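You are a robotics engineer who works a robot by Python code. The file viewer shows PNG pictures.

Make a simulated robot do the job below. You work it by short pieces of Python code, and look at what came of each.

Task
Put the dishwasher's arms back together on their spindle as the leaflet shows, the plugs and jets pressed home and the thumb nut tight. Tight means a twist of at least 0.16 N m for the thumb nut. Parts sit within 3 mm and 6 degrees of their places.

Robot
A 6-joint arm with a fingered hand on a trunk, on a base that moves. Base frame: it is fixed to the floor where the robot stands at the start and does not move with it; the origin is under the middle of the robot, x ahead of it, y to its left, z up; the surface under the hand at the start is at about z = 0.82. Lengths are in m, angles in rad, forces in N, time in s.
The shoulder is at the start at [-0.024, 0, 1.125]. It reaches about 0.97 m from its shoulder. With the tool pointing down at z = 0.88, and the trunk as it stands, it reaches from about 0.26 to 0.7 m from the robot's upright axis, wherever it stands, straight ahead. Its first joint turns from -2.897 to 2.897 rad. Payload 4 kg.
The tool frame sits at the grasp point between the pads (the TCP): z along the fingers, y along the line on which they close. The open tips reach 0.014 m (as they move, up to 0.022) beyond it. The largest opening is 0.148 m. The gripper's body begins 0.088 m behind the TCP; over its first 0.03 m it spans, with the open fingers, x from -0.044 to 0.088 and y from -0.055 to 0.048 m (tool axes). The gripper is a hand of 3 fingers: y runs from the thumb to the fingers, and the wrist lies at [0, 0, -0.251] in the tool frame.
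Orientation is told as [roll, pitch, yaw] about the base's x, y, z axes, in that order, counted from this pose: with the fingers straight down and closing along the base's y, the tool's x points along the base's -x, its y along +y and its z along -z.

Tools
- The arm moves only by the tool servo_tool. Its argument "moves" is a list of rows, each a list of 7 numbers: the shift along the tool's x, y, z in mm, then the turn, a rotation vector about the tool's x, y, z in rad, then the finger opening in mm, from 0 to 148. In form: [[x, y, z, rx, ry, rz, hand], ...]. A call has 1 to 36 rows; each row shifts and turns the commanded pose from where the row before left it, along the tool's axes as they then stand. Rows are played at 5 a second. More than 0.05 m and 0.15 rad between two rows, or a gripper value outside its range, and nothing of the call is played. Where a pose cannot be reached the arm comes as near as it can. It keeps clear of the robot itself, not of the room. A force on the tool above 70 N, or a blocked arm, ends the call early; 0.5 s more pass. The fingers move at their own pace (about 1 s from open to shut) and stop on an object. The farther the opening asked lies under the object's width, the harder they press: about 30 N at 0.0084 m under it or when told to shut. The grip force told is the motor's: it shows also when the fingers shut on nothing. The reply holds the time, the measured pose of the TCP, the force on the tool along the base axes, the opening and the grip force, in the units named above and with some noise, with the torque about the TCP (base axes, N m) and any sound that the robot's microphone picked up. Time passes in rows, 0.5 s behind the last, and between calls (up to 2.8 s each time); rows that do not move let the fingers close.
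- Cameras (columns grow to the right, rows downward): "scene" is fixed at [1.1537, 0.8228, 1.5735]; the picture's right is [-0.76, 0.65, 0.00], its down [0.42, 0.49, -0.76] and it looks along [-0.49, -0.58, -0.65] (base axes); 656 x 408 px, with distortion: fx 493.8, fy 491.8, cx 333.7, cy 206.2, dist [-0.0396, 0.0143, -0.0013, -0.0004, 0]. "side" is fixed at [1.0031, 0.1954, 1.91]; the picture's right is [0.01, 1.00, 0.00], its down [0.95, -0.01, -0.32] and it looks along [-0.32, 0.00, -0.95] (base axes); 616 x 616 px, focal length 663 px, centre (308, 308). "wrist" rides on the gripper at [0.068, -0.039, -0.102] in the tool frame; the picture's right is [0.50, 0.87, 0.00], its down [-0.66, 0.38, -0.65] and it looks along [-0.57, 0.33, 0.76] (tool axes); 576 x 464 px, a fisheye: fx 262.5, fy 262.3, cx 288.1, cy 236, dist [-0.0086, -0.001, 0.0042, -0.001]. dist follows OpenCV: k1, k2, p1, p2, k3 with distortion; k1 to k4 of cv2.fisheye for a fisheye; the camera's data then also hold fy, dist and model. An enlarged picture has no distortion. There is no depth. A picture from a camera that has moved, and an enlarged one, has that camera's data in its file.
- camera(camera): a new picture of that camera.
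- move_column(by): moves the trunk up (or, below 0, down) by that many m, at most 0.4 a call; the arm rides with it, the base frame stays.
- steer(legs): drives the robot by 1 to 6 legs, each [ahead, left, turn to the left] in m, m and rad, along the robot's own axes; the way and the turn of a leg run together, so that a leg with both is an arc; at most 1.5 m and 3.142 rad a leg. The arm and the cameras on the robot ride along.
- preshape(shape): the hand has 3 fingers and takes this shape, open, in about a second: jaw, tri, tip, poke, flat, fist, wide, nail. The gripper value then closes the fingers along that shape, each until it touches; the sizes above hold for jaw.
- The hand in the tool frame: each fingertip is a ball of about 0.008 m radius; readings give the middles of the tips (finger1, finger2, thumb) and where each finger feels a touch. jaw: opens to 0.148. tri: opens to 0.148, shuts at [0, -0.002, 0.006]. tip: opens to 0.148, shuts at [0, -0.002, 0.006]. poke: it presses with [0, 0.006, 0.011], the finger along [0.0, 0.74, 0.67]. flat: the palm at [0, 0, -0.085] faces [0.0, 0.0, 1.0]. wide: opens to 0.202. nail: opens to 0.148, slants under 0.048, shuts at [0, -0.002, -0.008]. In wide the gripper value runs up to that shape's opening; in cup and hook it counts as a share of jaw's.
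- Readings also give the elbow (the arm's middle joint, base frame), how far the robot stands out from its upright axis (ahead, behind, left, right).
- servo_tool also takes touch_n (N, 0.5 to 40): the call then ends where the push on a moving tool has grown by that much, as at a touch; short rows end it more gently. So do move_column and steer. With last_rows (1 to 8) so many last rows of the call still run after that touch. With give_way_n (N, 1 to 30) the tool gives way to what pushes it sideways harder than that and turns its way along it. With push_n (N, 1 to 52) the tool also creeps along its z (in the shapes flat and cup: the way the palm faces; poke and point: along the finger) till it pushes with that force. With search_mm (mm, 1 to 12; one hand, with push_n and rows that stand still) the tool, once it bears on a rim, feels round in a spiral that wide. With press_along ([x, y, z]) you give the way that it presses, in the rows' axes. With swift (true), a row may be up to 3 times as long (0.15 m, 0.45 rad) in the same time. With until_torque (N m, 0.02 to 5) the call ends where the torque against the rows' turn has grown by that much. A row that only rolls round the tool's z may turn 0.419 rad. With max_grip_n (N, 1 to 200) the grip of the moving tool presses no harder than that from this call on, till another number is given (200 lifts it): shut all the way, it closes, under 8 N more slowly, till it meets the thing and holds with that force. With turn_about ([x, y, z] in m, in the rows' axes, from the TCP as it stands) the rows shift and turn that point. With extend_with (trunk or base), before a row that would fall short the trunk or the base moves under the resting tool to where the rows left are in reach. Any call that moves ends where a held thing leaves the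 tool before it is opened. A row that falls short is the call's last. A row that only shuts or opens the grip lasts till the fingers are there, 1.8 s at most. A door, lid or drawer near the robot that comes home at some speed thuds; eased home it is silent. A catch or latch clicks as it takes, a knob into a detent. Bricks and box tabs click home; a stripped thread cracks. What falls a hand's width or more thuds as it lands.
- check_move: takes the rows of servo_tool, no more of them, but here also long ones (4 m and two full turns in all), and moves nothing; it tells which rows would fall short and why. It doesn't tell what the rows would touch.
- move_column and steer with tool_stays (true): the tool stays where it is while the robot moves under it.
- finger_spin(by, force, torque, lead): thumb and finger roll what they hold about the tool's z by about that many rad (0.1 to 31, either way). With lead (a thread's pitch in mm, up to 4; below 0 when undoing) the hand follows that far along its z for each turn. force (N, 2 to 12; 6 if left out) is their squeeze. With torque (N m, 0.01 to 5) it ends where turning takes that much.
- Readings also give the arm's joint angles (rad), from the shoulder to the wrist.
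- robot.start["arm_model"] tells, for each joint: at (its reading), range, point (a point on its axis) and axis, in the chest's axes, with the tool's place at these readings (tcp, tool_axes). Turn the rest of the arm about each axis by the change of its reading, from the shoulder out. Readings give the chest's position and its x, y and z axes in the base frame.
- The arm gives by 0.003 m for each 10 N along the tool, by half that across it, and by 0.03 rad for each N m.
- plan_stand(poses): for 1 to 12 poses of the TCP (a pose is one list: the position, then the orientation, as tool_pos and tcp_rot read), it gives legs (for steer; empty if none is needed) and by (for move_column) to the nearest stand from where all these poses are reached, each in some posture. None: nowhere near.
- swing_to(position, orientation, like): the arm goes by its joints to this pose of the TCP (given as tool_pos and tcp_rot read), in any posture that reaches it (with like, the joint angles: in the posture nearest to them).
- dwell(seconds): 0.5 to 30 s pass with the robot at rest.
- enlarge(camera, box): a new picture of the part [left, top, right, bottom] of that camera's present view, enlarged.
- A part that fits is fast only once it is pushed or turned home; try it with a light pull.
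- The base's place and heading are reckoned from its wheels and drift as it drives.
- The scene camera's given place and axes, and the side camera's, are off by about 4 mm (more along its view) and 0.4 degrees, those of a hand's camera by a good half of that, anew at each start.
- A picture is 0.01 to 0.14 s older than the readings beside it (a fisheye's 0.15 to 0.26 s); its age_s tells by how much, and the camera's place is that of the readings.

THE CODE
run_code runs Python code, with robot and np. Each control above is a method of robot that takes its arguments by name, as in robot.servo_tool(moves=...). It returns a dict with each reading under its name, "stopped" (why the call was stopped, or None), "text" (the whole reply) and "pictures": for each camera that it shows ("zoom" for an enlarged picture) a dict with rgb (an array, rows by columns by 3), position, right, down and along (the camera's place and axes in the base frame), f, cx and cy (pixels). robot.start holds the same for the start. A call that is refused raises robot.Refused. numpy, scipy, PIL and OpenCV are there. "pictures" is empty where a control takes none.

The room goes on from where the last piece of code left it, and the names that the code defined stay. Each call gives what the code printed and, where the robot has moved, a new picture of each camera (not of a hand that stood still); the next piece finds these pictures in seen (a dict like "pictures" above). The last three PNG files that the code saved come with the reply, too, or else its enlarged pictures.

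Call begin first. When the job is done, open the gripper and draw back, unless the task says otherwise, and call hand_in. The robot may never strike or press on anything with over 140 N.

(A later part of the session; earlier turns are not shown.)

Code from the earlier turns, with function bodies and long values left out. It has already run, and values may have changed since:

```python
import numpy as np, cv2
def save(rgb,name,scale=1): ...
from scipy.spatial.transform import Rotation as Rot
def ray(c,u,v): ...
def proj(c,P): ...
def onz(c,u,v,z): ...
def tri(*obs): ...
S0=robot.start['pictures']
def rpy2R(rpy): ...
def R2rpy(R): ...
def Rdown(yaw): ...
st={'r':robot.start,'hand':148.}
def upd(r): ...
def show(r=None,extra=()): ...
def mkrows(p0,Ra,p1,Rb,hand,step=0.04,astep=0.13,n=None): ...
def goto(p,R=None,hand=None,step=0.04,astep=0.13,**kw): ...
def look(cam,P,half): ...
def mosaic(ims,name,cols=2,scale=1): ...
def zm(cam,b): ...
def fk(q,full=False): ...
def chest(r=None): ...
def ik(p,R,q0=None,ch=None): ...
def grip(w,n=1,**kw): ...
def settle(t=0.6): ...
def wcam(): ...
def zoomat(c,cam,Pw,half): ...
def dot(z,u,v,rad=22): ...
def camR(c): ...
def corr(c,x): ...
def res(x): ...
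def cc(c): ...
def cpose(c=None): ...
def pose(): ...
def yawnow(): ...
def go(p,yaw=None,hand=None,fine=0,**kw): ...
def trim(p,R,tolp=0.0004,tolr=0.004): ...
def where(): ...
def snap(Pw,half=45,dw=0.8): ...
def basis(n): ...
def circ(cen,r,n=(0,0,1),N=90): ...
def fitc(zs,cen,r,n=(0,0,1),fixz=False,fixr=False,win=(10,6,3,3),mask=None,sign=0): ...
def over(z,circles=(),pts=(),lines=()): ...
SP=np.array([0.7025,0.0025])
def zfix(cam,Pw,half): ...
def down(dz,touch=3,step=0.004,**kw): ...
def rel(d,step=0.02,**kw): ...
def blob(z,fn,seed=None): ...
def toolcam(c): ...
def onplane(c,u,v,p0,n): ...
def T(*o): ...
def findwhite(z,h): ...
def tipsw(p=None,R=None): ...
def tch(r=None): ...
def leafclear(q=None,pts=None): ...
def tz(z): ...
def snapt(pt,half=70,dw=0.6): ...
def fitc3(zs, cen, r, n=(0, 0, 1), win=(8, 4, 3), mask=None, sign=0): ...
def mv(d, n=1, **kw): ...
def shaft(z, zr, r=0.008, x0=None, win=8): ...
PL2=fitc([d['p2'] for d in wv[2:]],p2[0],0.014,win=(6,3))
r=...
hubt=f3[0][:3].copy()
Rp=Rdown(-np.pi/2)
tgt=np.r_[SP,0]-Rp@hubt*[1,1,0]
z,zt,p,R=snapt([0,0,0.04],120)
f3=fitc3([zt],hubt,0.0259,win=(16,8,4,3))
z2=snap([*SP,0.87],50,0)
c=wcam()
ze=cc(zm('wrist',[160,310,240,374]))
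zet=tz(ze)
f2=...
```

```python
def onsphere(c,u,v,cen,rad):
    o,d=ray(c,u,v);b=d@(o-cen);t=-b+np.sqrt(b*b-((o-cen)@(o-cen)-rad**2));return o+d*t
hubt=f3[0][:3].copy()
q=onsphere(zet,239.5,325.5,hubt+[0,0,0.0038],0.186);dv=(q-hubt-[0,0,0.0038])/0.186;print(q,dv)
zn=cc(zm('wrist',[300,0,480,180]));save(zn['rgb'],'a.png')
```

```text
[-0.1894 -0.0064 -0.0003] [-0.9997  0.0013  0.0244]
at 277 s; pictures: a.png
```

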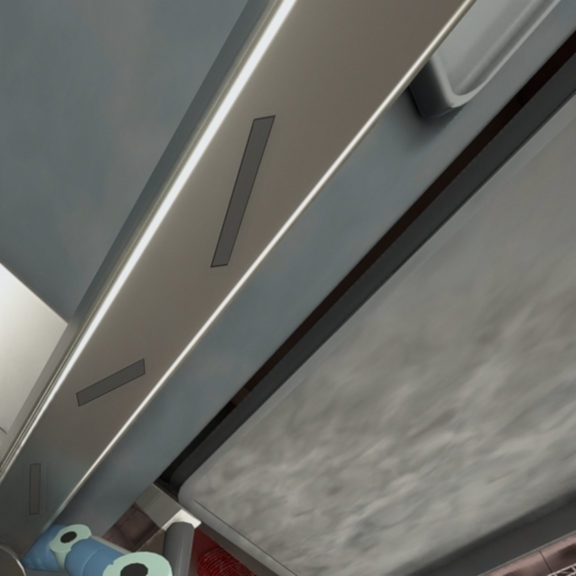

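```python
def align(n,target=(0,0,1)):
    n=np.array(n,float)/np.linalg.norm(n);t=np.array(target,float);ax=np.cross(n,t);s=np.linalg.norm(ax)
    return Rot.from_rotvec(ax/max(s,1e-12)*np.arctan2(s,n@t)).as_matrix()
nt=np.array([0.0244,0.018,1]);Rw=Rp@align(nt);print(Rw@nt)
def hubgoal(ztop,xy): return np.r_[xy,ztop]-Rw@hubt
xy=np.array([0.7021,0.0028])
goto(hubgoal(1.003,xy),Rw,step=0.003);trim(hubgoal(1.002,xy),Rw)
def hubstate():
    z,zt,p,R=snapt([0,0,0.0],110);f3=fitc3([zt],hubt,0.0259,win=(12,6,3))
    z2=snap([*SP,0.877],50,0)
    f2=fitc([z2],[*SP,0.8767],0.022,fixz=True,fixr=True,mask=lambda z,P_:((P_[:,0]-SP[0])<-0.004)&((P_[:,1]-SP[1])>-0.012))
    print('hub top',p+R@f3[0][:3],'axis',R@nt,'tilt in hand',f3[1],'washer',f2,'F',st['r']['mean force'],'T',st['r']['wrist_torque'])
    return p+R@f3[0][:3],f2[0][:2],z,over(z2,[f2[0]])
h,w,za,zb=hubstate()
r=mv([w[0]-h[0],w[1]-h[1],-0.004],2,touch_n=3)
r=mv([0,0,-0.024],16,touch_n=3)
h,w,za,zb=hubstate()
mosaic([za['rgb'],zb,zfix('scene',[*SP,0.96],30)['rgb']],'a.png',cols=3)
```

```text
[-0.      0.     -1.0005]
t 278.0 pos [0.7086 0.0046 0.9957] rot [-0.023 -0.024 -1.571] F [-0.2, -0.2, -3.4] T [0.07, 0.0, 0.01] w 0.0503 g 20.3 stop None
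hub top [0.7002 0.0014 1.0001] axis [ 0.0027 -0.0018 -1.0005] tilt in hand [0.0341 0.0222 0.9992] washer (array([0.7011, 0.0008, 0.8767, 0.022 ]), 0.25) F [0.3, 0.07, -4.04] T [-0.03, -0.04, 0.0]
t 280.4 pos [0.7078 0.0061 0.988 ] rot [-0.015 -0.028 -1.563] F [0.1, 0.8, -3.5] T [-0.04, -0.02, 0.01] w 0.0503 g 19.7 stop None
t 283.9 pos [0.7082 0.0059 0.9636] rot [-0.015 -0.028 -1.563] F [0.0, -0.2, -3.5] T [0.05, -0.02, 0.0] w 0.0503 g 20.2 stop None
hub top [0.7015 0.0009 0.9728] axis [ 0.0039 -0.0037 -1.0004] tilt in hand [0.0328 0.0219 0.9992] washer (array([0.7017, 0.0009, 0.8767, 0.022 ]), 0.26) F [0.06, -0.22, -4.31] T [0.02, -0.05, -0.01]
at 285 s; pictures: scene, wrist, side, a.png
```

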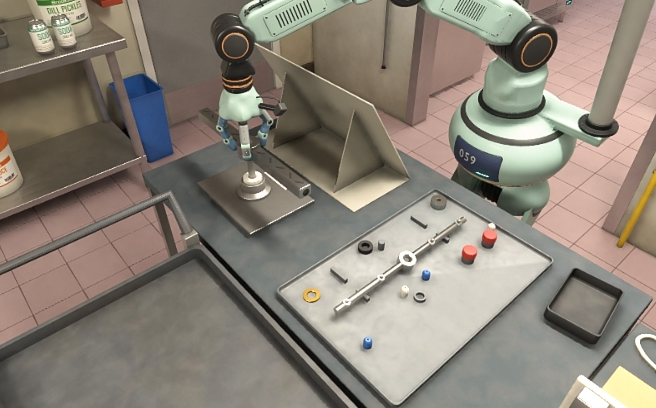

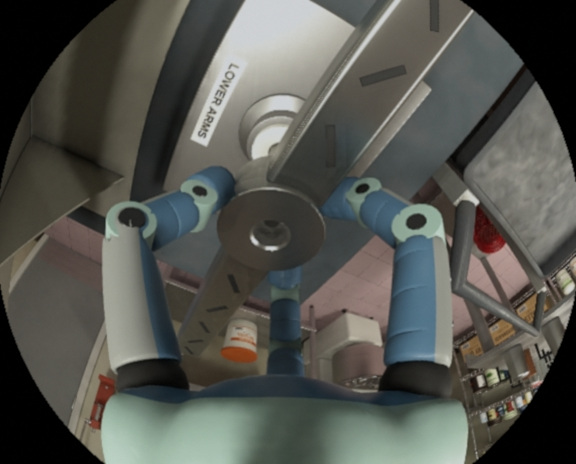

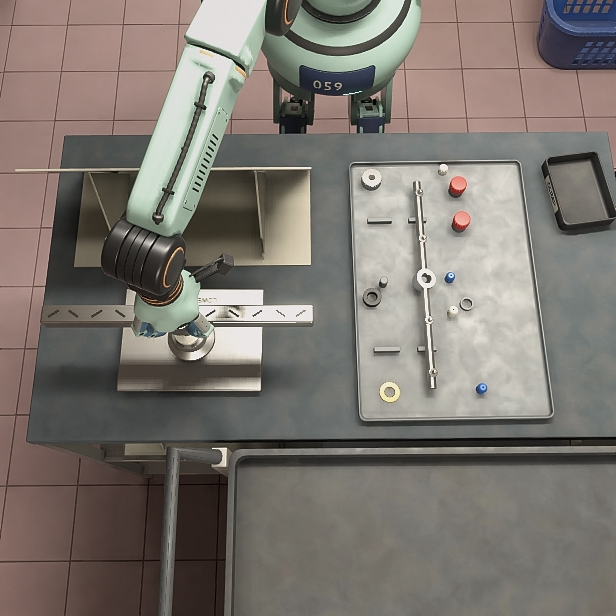

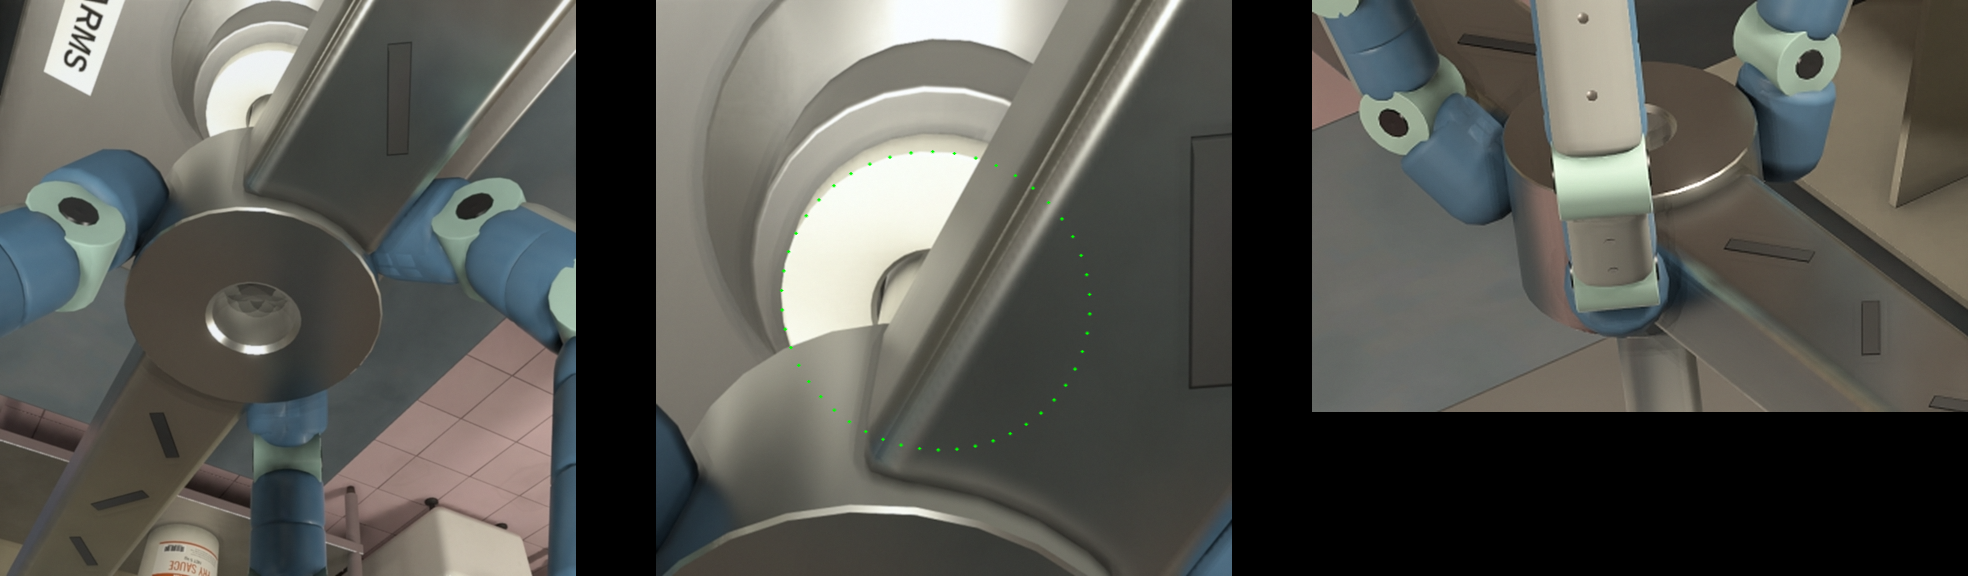

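```python
r=mv([0,0,-0.054],18,touch_n=5)
r=settle(0.6);print(r['mean force'],r['wrist_torque']);p,R=where()
if p[2]<0.915:
    r=mv([0,0,-0.014],10,touch_n=4)
    r=settle(0.6);print(r['mean force'],r['wrist_torque']);p,R=where()
z,zt,p,R=snapt([0,0,0.0],110);f3=fitc3([zt],hubt,0.0259,win=(12,6,3));print(p+R@f3[0][:3],R@f3[1])
mosaic([z['rgb'],zfix('scene',[*SP,0.90],40)['rgb']],'a.png')
```

```text
t 288.7 pos [0.7067 0.0067 0.9144] rot [-0.015 -0.028 -1.564] F [-0.1, 0.0, -4.2] T [0.04, -0.05, 0.03] w 0.0502 g 20.0 stop stopped in row 18: the force on the tool changed by as much as was asked; the commanded pose now lies on the row's line, as far along as the tool got
[1.98, 0.9, -4.97] [0.1, -0.06, -0.01]
  true-ish [0.708  0.0039 0.915 ] [-0.0131 -0.0289 -1.5629]
[0.702  0.0002 0.9234] [ 0.0024  0.0034 -1.    ]
at 290 s; pictures: scene, wrist, side, a.png
```

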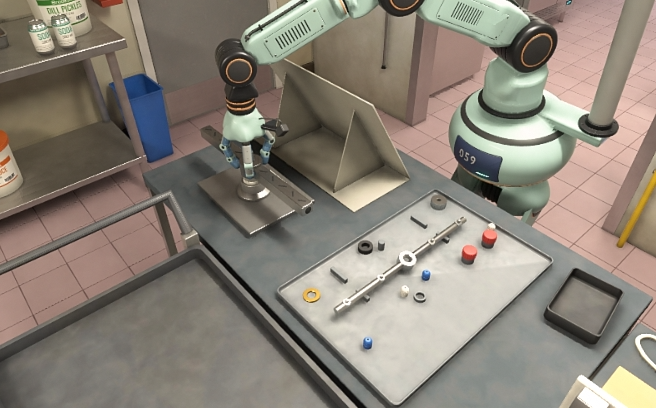

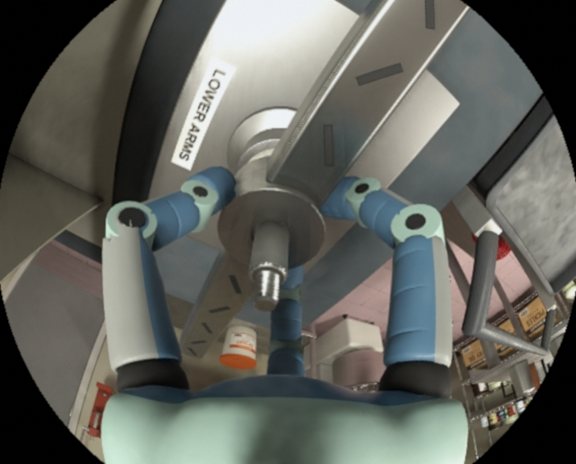

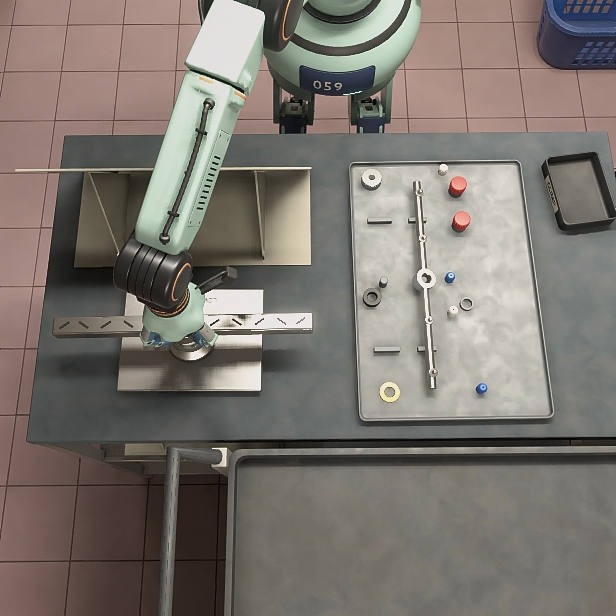

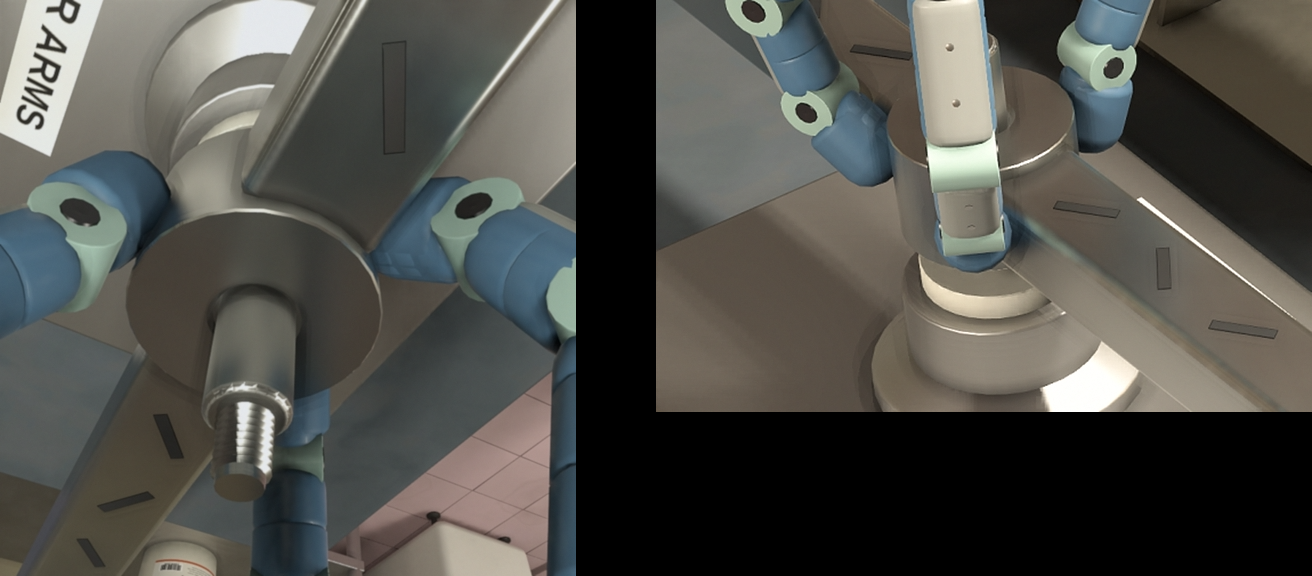

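```python
r=mv([0.0009,0.0005,-0.003],3,touch_n=6)
r=mv([0,0,-0.016],12,touch_n=5)
r=settle(0.6);print(r['mean force'],r['wrist_torque']);p,R=where()
z,zt,p,R=snapt([0,0,0.0],110);f3=fitc3([zt],hubt,0.0259,win=(12,6,3));print(p+R@f3[0][:3],R@f3[1])
mosaic([z['rgb'],zfix('scene',[*SP,0.90],40)['rgb']],'a.png')
```

```text
t 290.9 pos [0.7067 0.0069 0.9109] rot [-0.015 -0.028 -1.564] F [0.2, -0.3, -3.9] T [0.05, -0.05, -0.01] w 0.0502 g 19.9 stop None
t 293.5 pos [0.7076 0.0065 0.902 ] rot [-0.016 -0.028 -1.564] F [0.7, 0.1, -2.3] T [0.07, -0.04, 0.0] w 0.0502 g 19.8 stop stopped in row 10: the force on the tool changed by as much as was asked; the commanded pose now lies on the row's line, as far along as the tool got
[-0.15, -0.12, -1.93] [0.08, -0.03, 0.01]
  true-ish [0.709  0.005  0.9019] [-0.0148 -0.0266 -1.5654]
[0.7026 0.0008 0.9102] [ 0.002   0.0103 -0.9999]
at 295 s; pictures: scene, wrist, side, a.png
```

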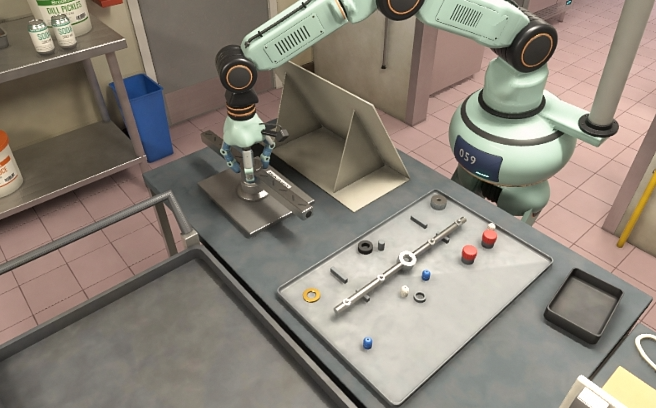

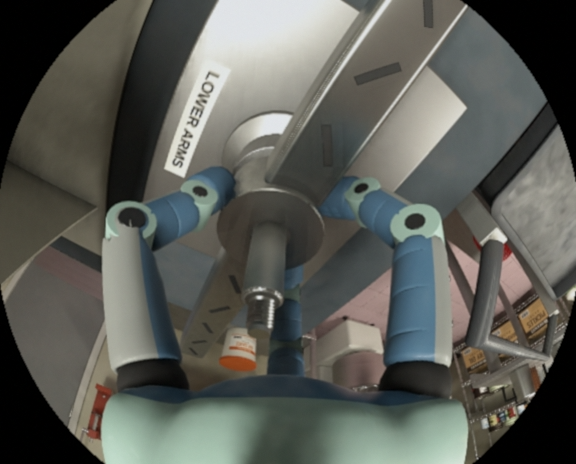

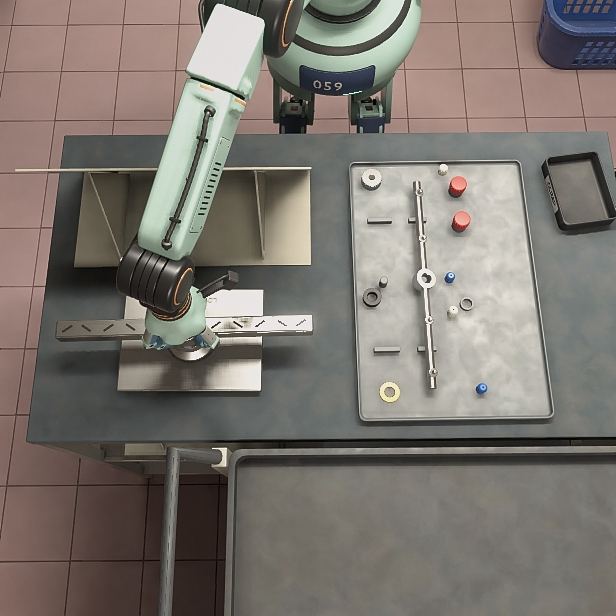

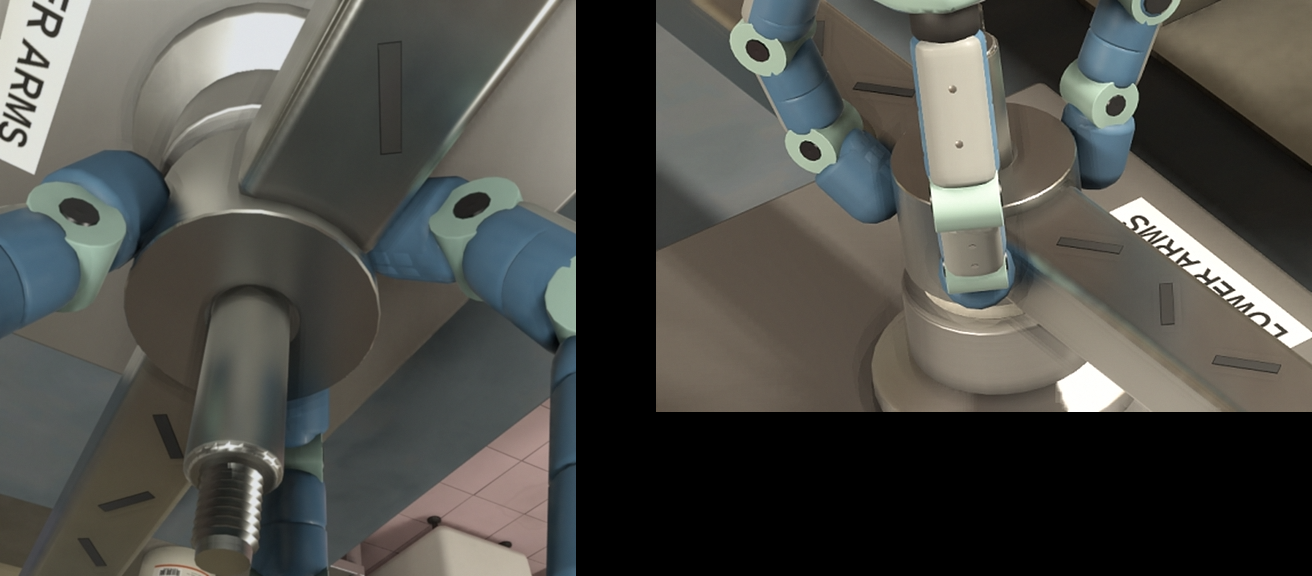

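```python
r=mv([0,0,-0.0006],1)
r=grip(62,2);r=grip(90,3);print(tch())
r=mv([0,0,0.12],10)
go([0.70,0.005,1.03],-np.pi/2)
z=snap([*SP,0.91],60);f=fitc([z],[*SP,0.9102],0.0259,fixr=True);print(f)
zs=zm('side',[40,190,330,480])
mosaic([over(z,[f[0]]),zs['rgb'],zfix('scene',[0.70,0.03,0.89],75)['rgb']],'a.png',cols=3)
```

```text
t 295.2 pos [0.7067 0.0052 0.9017] rot [-0.014 -0.027 -1.565] F [-0.7, 0.7, -2.9] T [0.02, 0.0, 0.01] w 0.0502 g 20.3 stop None
None
t 300.2 pos [0.7064 0.0046 1.0211] rot [-0.016 -0.028 -1.564] F [-0.5, -0.9, 0.2] T [-0.04, -0.02, 0.0] w 0.0897 g 0.0 stop None
t 300.8 pos [0.6974 0.0062 1.0301] rot [ 0.001  0.001 -1.572] F [0.4, -0.2, -0.3] T [0.0, -0.02, 0.01] w 0.0897 g 0.2 stop None
(array([0.7008, 0.0011, 0.9118, 0.0259]), 0.48)
at 302 s; pictures: scene, wrist, side, a.png
```

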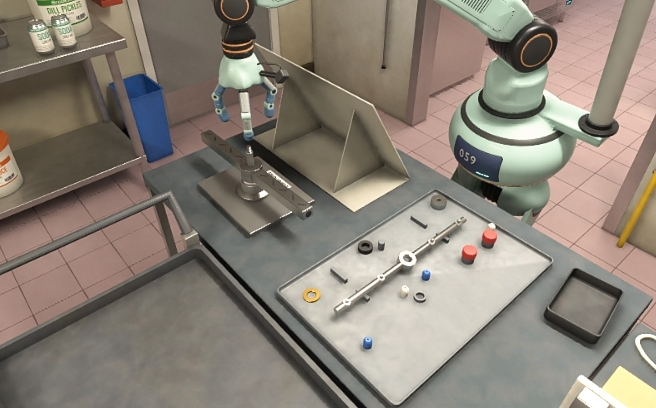

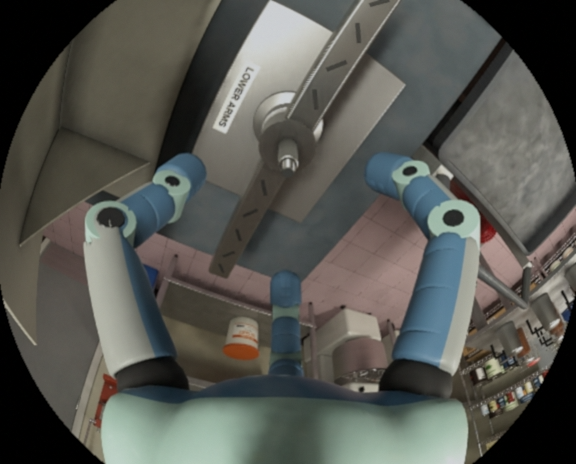

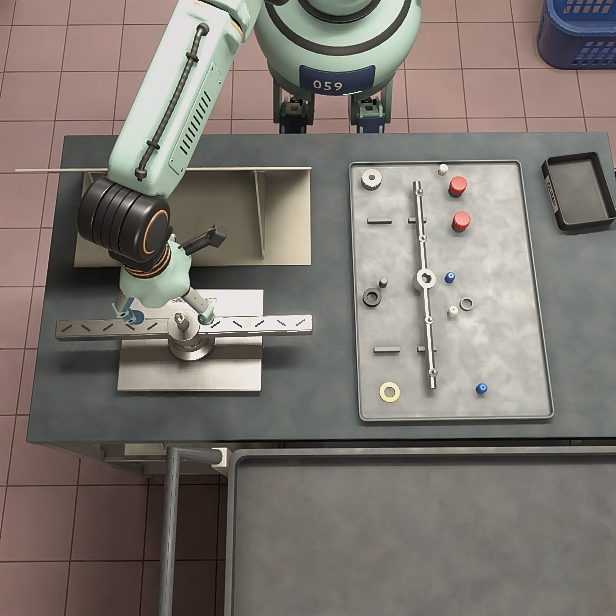

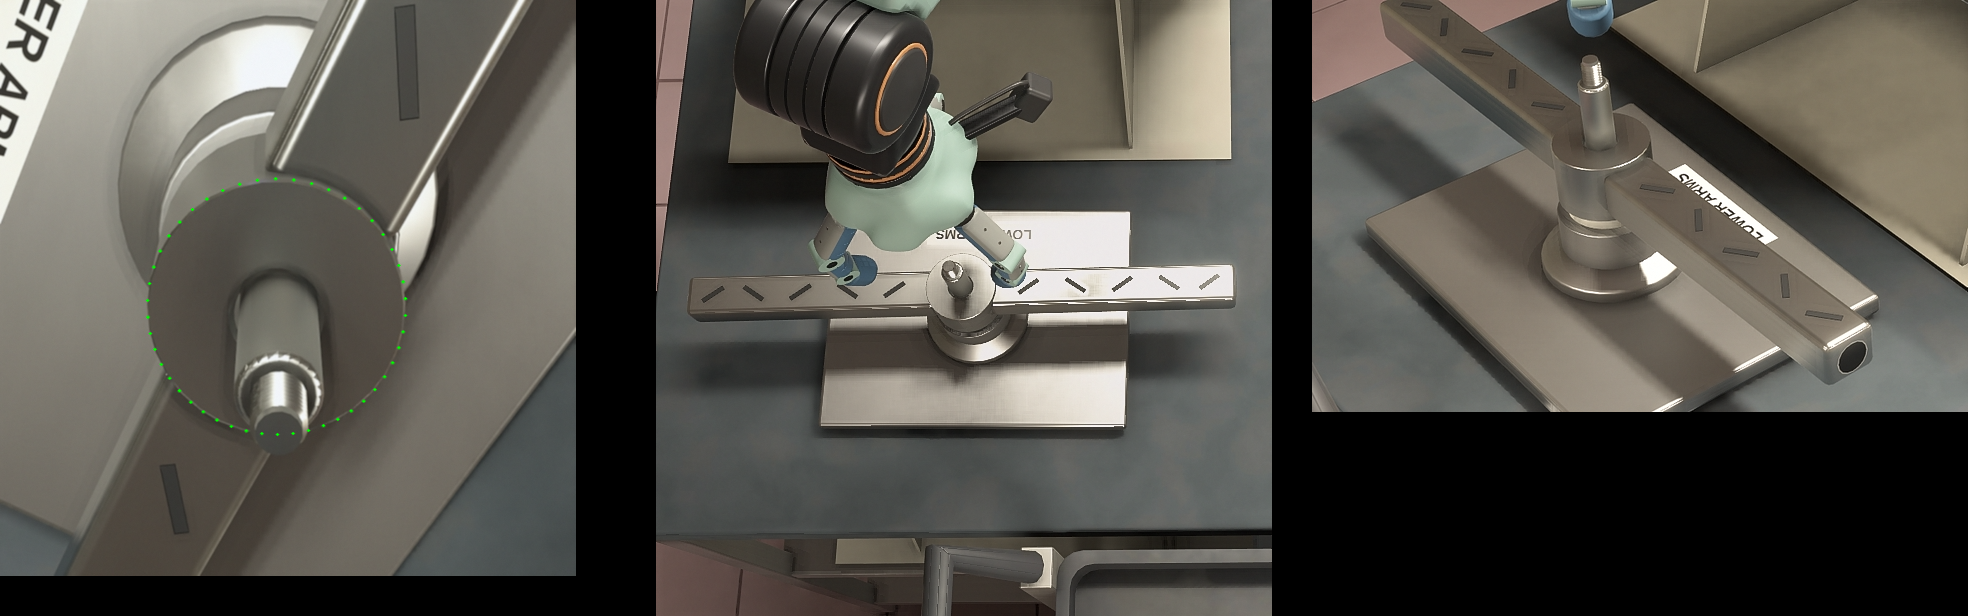

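```python
th=np.radians(10)
Rpick=rpy2R([th,0,0]);Rins=rpy2R([th-np.pi/2,0,0])
q=np.array(st['r']['joint angles'])
q,e,pts=ik([0.485,0.47,0.853],Rpick,[ -0.3,0.5,0,1.9,0,0.6,-1.2]);print(q,e)
for k in np.linspace(0,1,6):
    pp=np.array([0.64,0.34,1.0])
    q,e,pts=ik(pp,rpy2R([th-k*np.pi/2,0,0]),q);print(round(k,1),q,round(e,4),pts[3],pts[5],leafclear(pts=pts))
for pp in ([0.70,0.30,0.95],[0.70,0.27,0.895],[0.70,0.22,0.895]):
    q,e,pts=ik(pp,Rins,q);print(q,round(e,4),pts[3],pts[4],pts[5],leafclear(pts=pts))
print('pillar',onz(S0['scene'],412,125,0),onz(S0['scene'],330,110,0),'bin',onz(S0['scene'],160,158,0),'door',onz(S0['scene'],215,135,0),onz(S0['scene'],270,112,0))
```

```text
[-0.4056  0.53    0.      2.0631  0.3007  0.3724 -1.4417] 1.4171089642698236e-11
0.0 [-0.0761  0.4836  0.      1.546   0.1985  0.9747 -1.6008] 0.0 [0.3329 0.2698 1.4079] [0.64   0.2964 1.2469] [0.357 0.217]
0.2 [-0.2197  0.5131  0.      1.4931 -0.1909  1.0453 -1.2474] 0.0 [0.3364 0.3013 1.4011] [0.64   0.3748 1.2483] [0.357 0.258]
0.4 [-0.3471  0.5983  0.      1.4172 -0.5027  1.2159 -0.9878] 0.0 [0.3497 0.3365 1.3795] [0.64   0.4498 1.2254] [0.347 0.29 ]
0.6 [-0.4441  0.7263  0.      1.3237 -0.7379  1.4332 -0.8301] 0.0 [0.3672 0.3732 1.3436] [0.64   0.5141 1.1804] [0.332 0.308]
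0.8 [-0.506   0.8812  0.      1.2194 -0.9327  1.6617 -0.7501] 0.0 [0.3844 0.406  1.2951] [0.64   0.5613 1.1178] [0.313 0.312]
1.0 [-0.5329  1.048   0.      1.1122 -1.1213  1.8833 -0.7289] 0.0 [0.3988 0.4288 1.2378] [0.64   0.5869 1.0436] [0.293 0.305]
[-0.4341  1.2574  0.      0.7981 -1.2112  1.8463 -0.8642] 0.0 [0.4267 0.4092 1.1587] [0.528  0.4584 1.1271] [0.7    0.5469 0.9936] [0.238 0.258]
[-0.3901  1.3386  0.      0.7937 -1.2186  1.7838 -0.8038] 0.0 [0.434  0.3964 1.1274] [0.5346 0.4403 1.087 ] [0.7    0.5169 0.9386] [0.216 0.238]
[-0.321   1.271   0.      0.9434 -1.2476  1.7028 -0.7444] 0.0 [0.4424 0.371  1.1516] [0.5422 0.4067 1.102 ] [0.7    0.4669 0.9386] [0.196 0.205]
pillar [-0.9087 -0.8574  0.    ] [-0.6458 -1.323   0.    ] bin [ 0.4217 -1.5292  0.    ] door [ 0.0655 -1.539   0.    ] [-0.3396 -1.5513  0.    ]
at 302 s; pictures: none, as the robot has not moved
```

```python
go([0.66,0.33,1.03],-0.5,hand=90)
go([0.50,0.46,0.96],0.0,hand=44)
a_t=Rpick.T@np.array([0,0,-1.]);print(a_t)
def plugtcp(top,R,depth=0.007):
    # tips' plane (tool z=0.0055) through the point 'depth' under the head's top
    return np.array(top)+(R@a_t)*depth-R@np.array([0,0,0.0055])
ptop=PL2[0][:3].copy()
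goto(plugtcp(ptop,Rpick)+[0,0,0.045],Rpick,step=0.02);grip(44,2);trim(plugtcp(ptop,Rpick)+[0,0,0.04],Rpick)
z,zt,p,R=snapt([0,0,0.035],70)
f=fitc([z],ptop,0.0143,fixz=True,win=(14,6,3));print(f,p,R2rpy(R))
save(over(z,[f[0]]),'a.png',1.3)
```

```text
t 303.8 pos [0.6586 0.3303 1.0296] rot [ 0.001 -0.002 -0.5  ] F [-0.8, 0.6, 0.4] T [0.02, 0.02, -0.04] w 0.0897 g 0.1 stop None
t 305.4 pos [0.4997 0.4591 0.9618] rot [0.003 0.    0.004] F [0.5, 0.2, 0.5] T [-0.02, -0.03, 0.0] w 0.0426 g 0.1 stop None
[ 0.     -0.1736  0.9848]
t 306.6 pos [0.4832 0.4678 0.8981] rot [0.171 0.    0.001] F [-0.3, 0.4, -0.5] T [0.01, 0.01, -0.03] w 0.0432 g 0.0 stop None
(array([0.4852, 0.4696, 0.8549, 0.0142]), 0.32) [0.4851 0.4694 0.8925] [ 0.1775  0.0009 -0.0024]
at 309 s; pictures: scene, wrist, side, a.png
```

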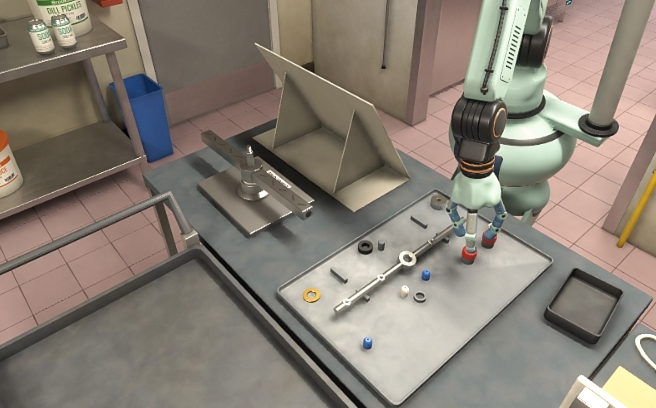

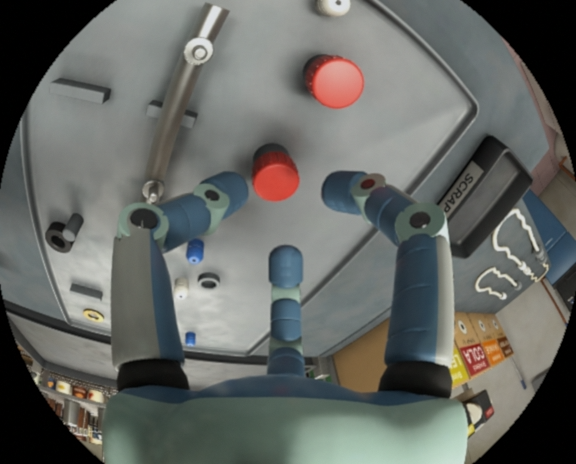

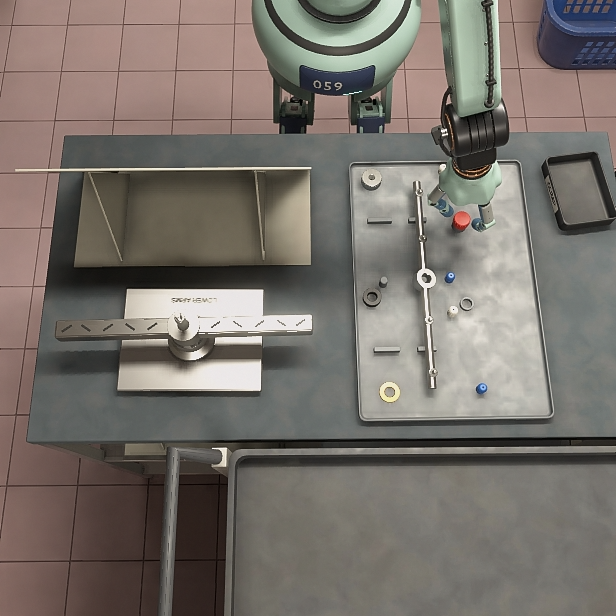

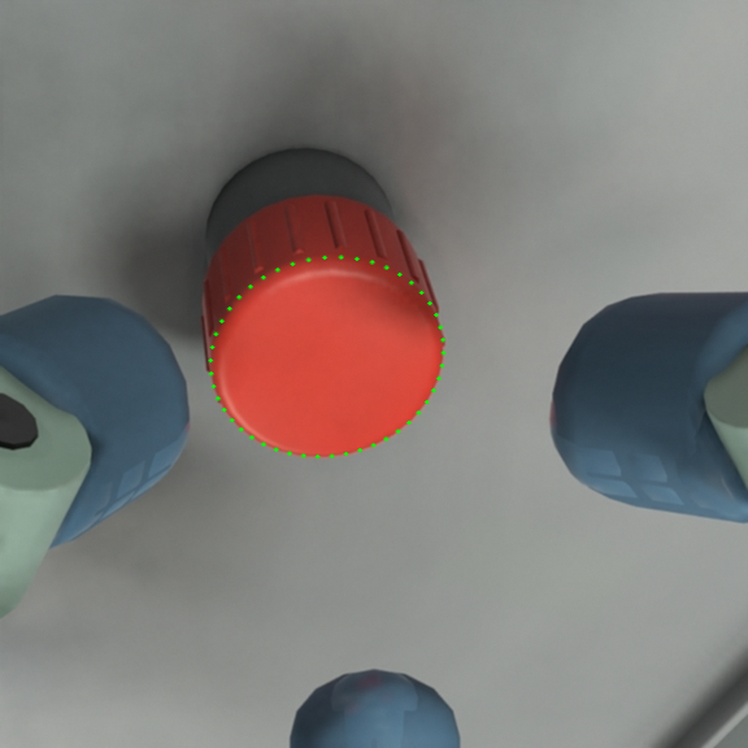

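```python
ptop=f[0][:3].copy()
g=plugtcp(ptop,Rpick,0.0065)
r=goto(g+[0,0,0.004],Rpick,step=0.005,touch_n=4);trim(g,Rpick);where()
z,zt,p,R=snapt([0,0,0.005],70);f=fitc([z],ptop,0.0143,fixz=True,win=(14,6,3));print(f,'goal',plugtcp(f[0][:3],Rpick,0.0065),p)
r=grip(36,2);r=grip(0,4,max_grip_n=7);show();print(tch(),r['fingertips'])
r=grip(0,3,max_grip_n=12);show();print(tch(),r['fingertips'])
za,zt,p,R=snapt([0,0,0.005],60);f3=fitc3([zt],R.T@(ptop-p),0.0142,n=a_t);print(f3)
r=mv([0,0,0.03],10);print(tch(),r['fingertips'])
zb,zt,p,R=snapt([0,0,0.005],60);f3=fitc3([zt],f3[0][:3],0.0142,n=a_t);print(f3,st['r']['mean force'])
mosaic([za['rgb'],over(zt,[(f3[0],f3[1])]),zfix('scene',ptop+[0,0,0.01],30)['rgb']],'a.png',cols=3)
```

```text
t 310.6 pos [0.4839 0.469  0.8589] rot [ 0.177  0.003 -0.002] F [0.2, 0.0, -0.2] T [-0.03, -0.02, 0.02] w 0.0432 g 0.1 stop None
  true-ish [0.4862 0.4661 0.8544] [ 0.1757 -0.0023  0.0036]
(array([0.4865, 0.4683, 0.8549, 0.0143]), 0.6) goal [0.4865 0.4673 0.8538] [0.4863 0.4659 0.8546]
t 314.6 pos [0.4838 0.4675 0.8554] rot [ 0.174 -0.003  0.006] F [0.3, 0.6, 0.1] T [0.01, -0.01, 0.01] w 0.0265 g 7.3 stop None
[[0.0116, 0.0071, 0.0051], [-0.0123, 0.0082, 0.0047], [-0.0014, -0.0131, 0.006]] [[0.0171, 0.01, 0.0044], [-0.0185, 0.0107, 0.0043], [-0.0006, -0.0197, 0.0045]]
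t 315.3 pos [0.4838 0.4675 0.8554] rot [ 0.174 -0.003  0.006] F [-0.8, -0.5, -0.1] T [0.01, 0.02, 0.01] w 0.0259 g 12.4 stop None
[[0.0119, 0.0071, 0.0054], [-0.0126, 0.0083, 0.0053], [-0.001, -0.0139, 0.0055]] [[0.0171, 0.0088, 0.0042], [-0.0169, 0.0097, 0.0053], [0.0002, -0.019, 0.005]]
(array([-0.0026,  0.0037,  0.0034,  0.0142]), array([-0.0968, -0.124 ,  0.9875]), 0.68, 82)
t 318.2 pos [0.4862 0.468  0.8852] rot [ 0.174 -0.005  0.006] F [-0.4, 0.2, -0.2] T [0.02, 0.0, -0.01] w 0.0258 g 12.3 stop None
[[0.0125, 0.0074, 0.0059], [-0.0131, 0.0079, 0.0056], [-0.0018, -0.0142, 0.0057]] [[0.0166, 0.01, 0.0052], [-0.0169, 0.0097, 0.0053], [0.0002, -0.019, 0.005]]
(array([-0.0006,  0.0017, -0.0006,  0.0142]), array([-0.0298, -0.1452,  0.9889]), 0.43, 86) [0.08, 0.17, -0.25]
at 319 s; pictures: scene, wrist, side, a.png
```

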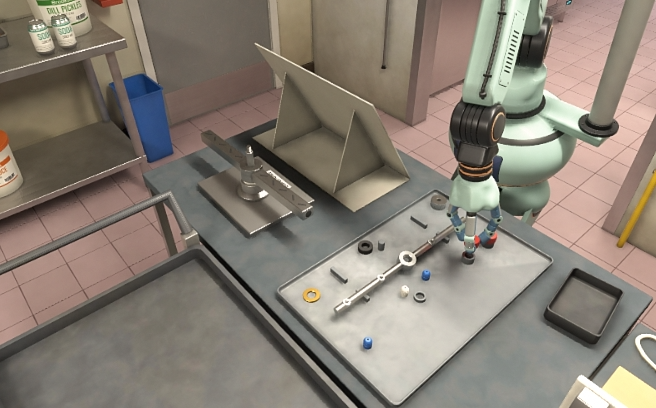

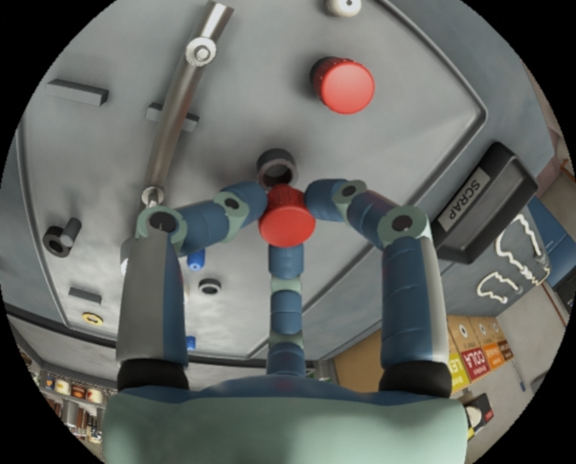

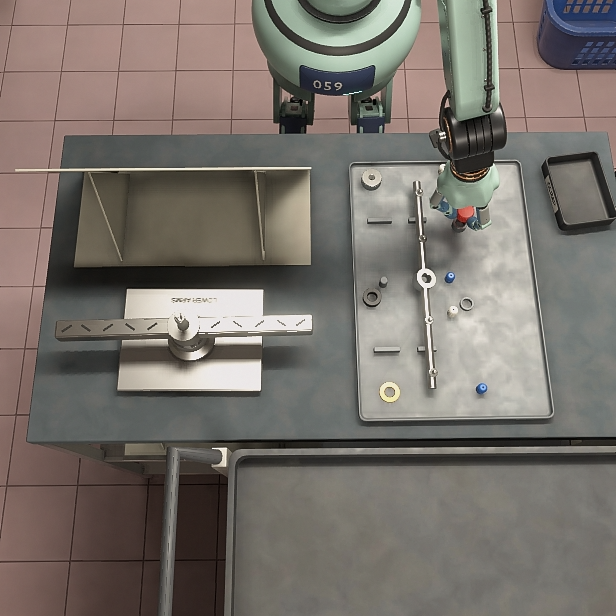

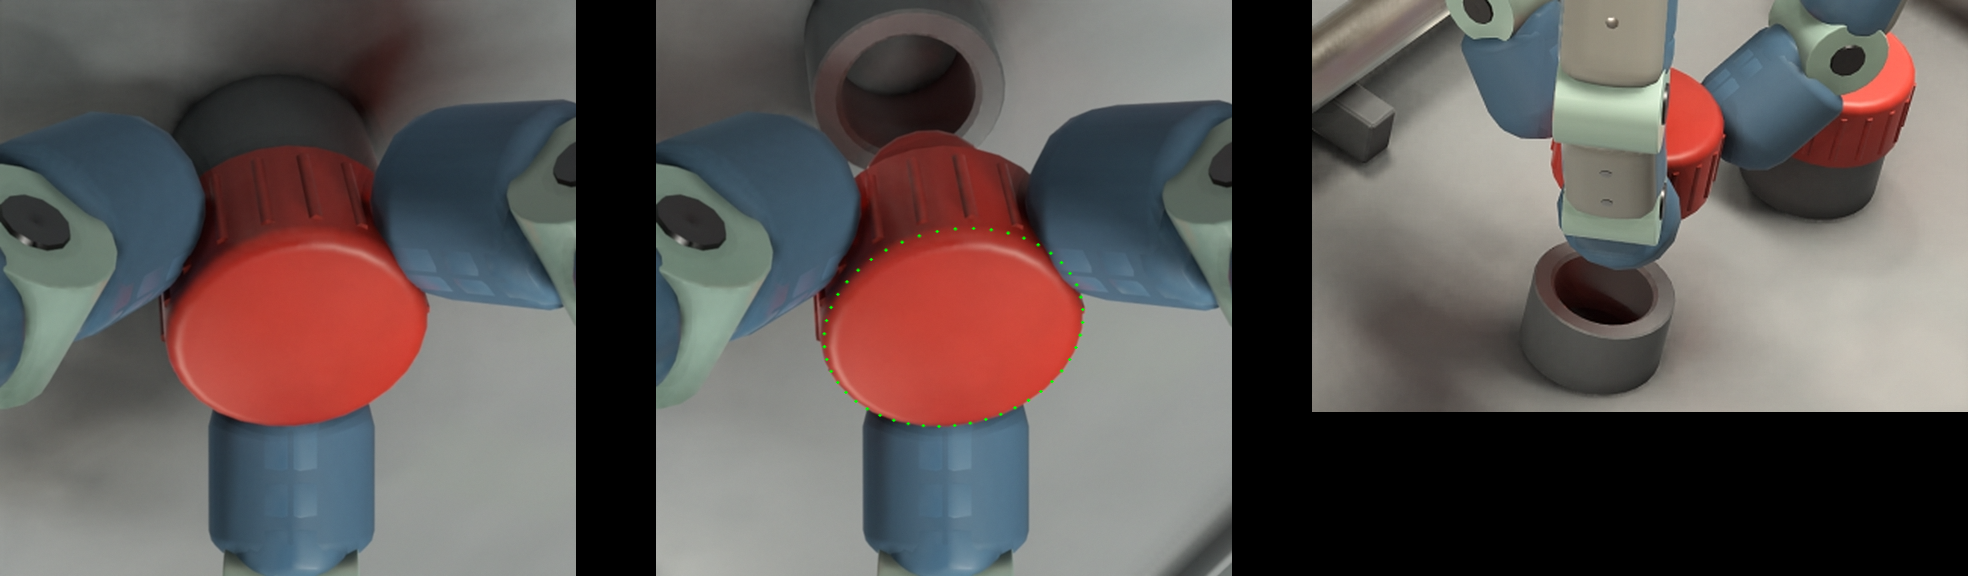

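```python
ptool=np.array([-0.0006,0.0016,-0.0003])
goto([0.52,0.44,1.0],Rpick,step=0.02)
goto([0.64,0.34,1.0],Rpick,step=0.025)
goto([0.66,0.32,1.0],Rins,astep=0.08)
goto([0.70,0.285,0.94],Rins,step=0.015,touch_n=5);show(extra=['joint angles','elbow'])
z,zt,p,R=snapt([0,0,0.005],60);f3=fitc3([zt],ptool,0.0142,n=a_t);print(f3,p,R2rpy(R))
ze=snap([0.70,0.2065,0.894],45,0)
mosaic([over(zt,[(f3[0],f3[1])]),ze['rgb'],zfix('side',p+[0,-0.03,-0.01],50)['rgb'],zfix('scene',[0.70,0.24,0.91],45)['rgb']],'a.png',cols=2)
```

```text
t 320.7 pos [0.5189 0.4395 0.9988] rot [ 0.174 -0.003  0.006] F [-0.2, 0.3, -1.4] T [0.05, 0.02, -0.03] w 0.0258 g 12.2 stop None
t 322.5 pos [0.6368 0.3401 1.0002] rot [0.175 0.007 0.   ] F [0.9, -0.2, -1.0] T [0.01, 0.01, -0.01] w 0.0261 g 12.0 stop None
t 326.9 pos [0.6605 0.322  0.9999] rot [-1.402 -0.001  0.   ] F [0.0, 0.3, -0.4] T [0.01, 0.03, 0.0] w 0.0261 g 12.2 stop None
t 330.5 pos [0.6994 0.2857 0.9395] rot [-1.393 -0.005  0.   ] F [-1.0, -0.4, 0.2] T [0.0, -0.03, -0.01] w 0.0259 g 11.7 stop None
t 330.5 pos [0.6994 0.2857 0.9395] rot [-1.393 -0.005  0.   ] F [-1.0, -0.4, 0.2] T [0.0, -0.03, -0.01] w 0.0259 g 11.7 stop None
   joint angles [-0.417, 1.255, 0.0, 0.838, -1.21, 1.815, -0.829]
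   elbow [0.43, 0.4005, 1.1617]
(array([-0.0019,  0.0019,  0.0001,  0.0142]), array([ 0.0289, -0.1068,  0.9939]), 0.73, 88) [0.7002 0.2852 0.9392] [-1.3914 -0.007   0.0009]
at 331 s; pictures: scene, wrist, side, a.png
```

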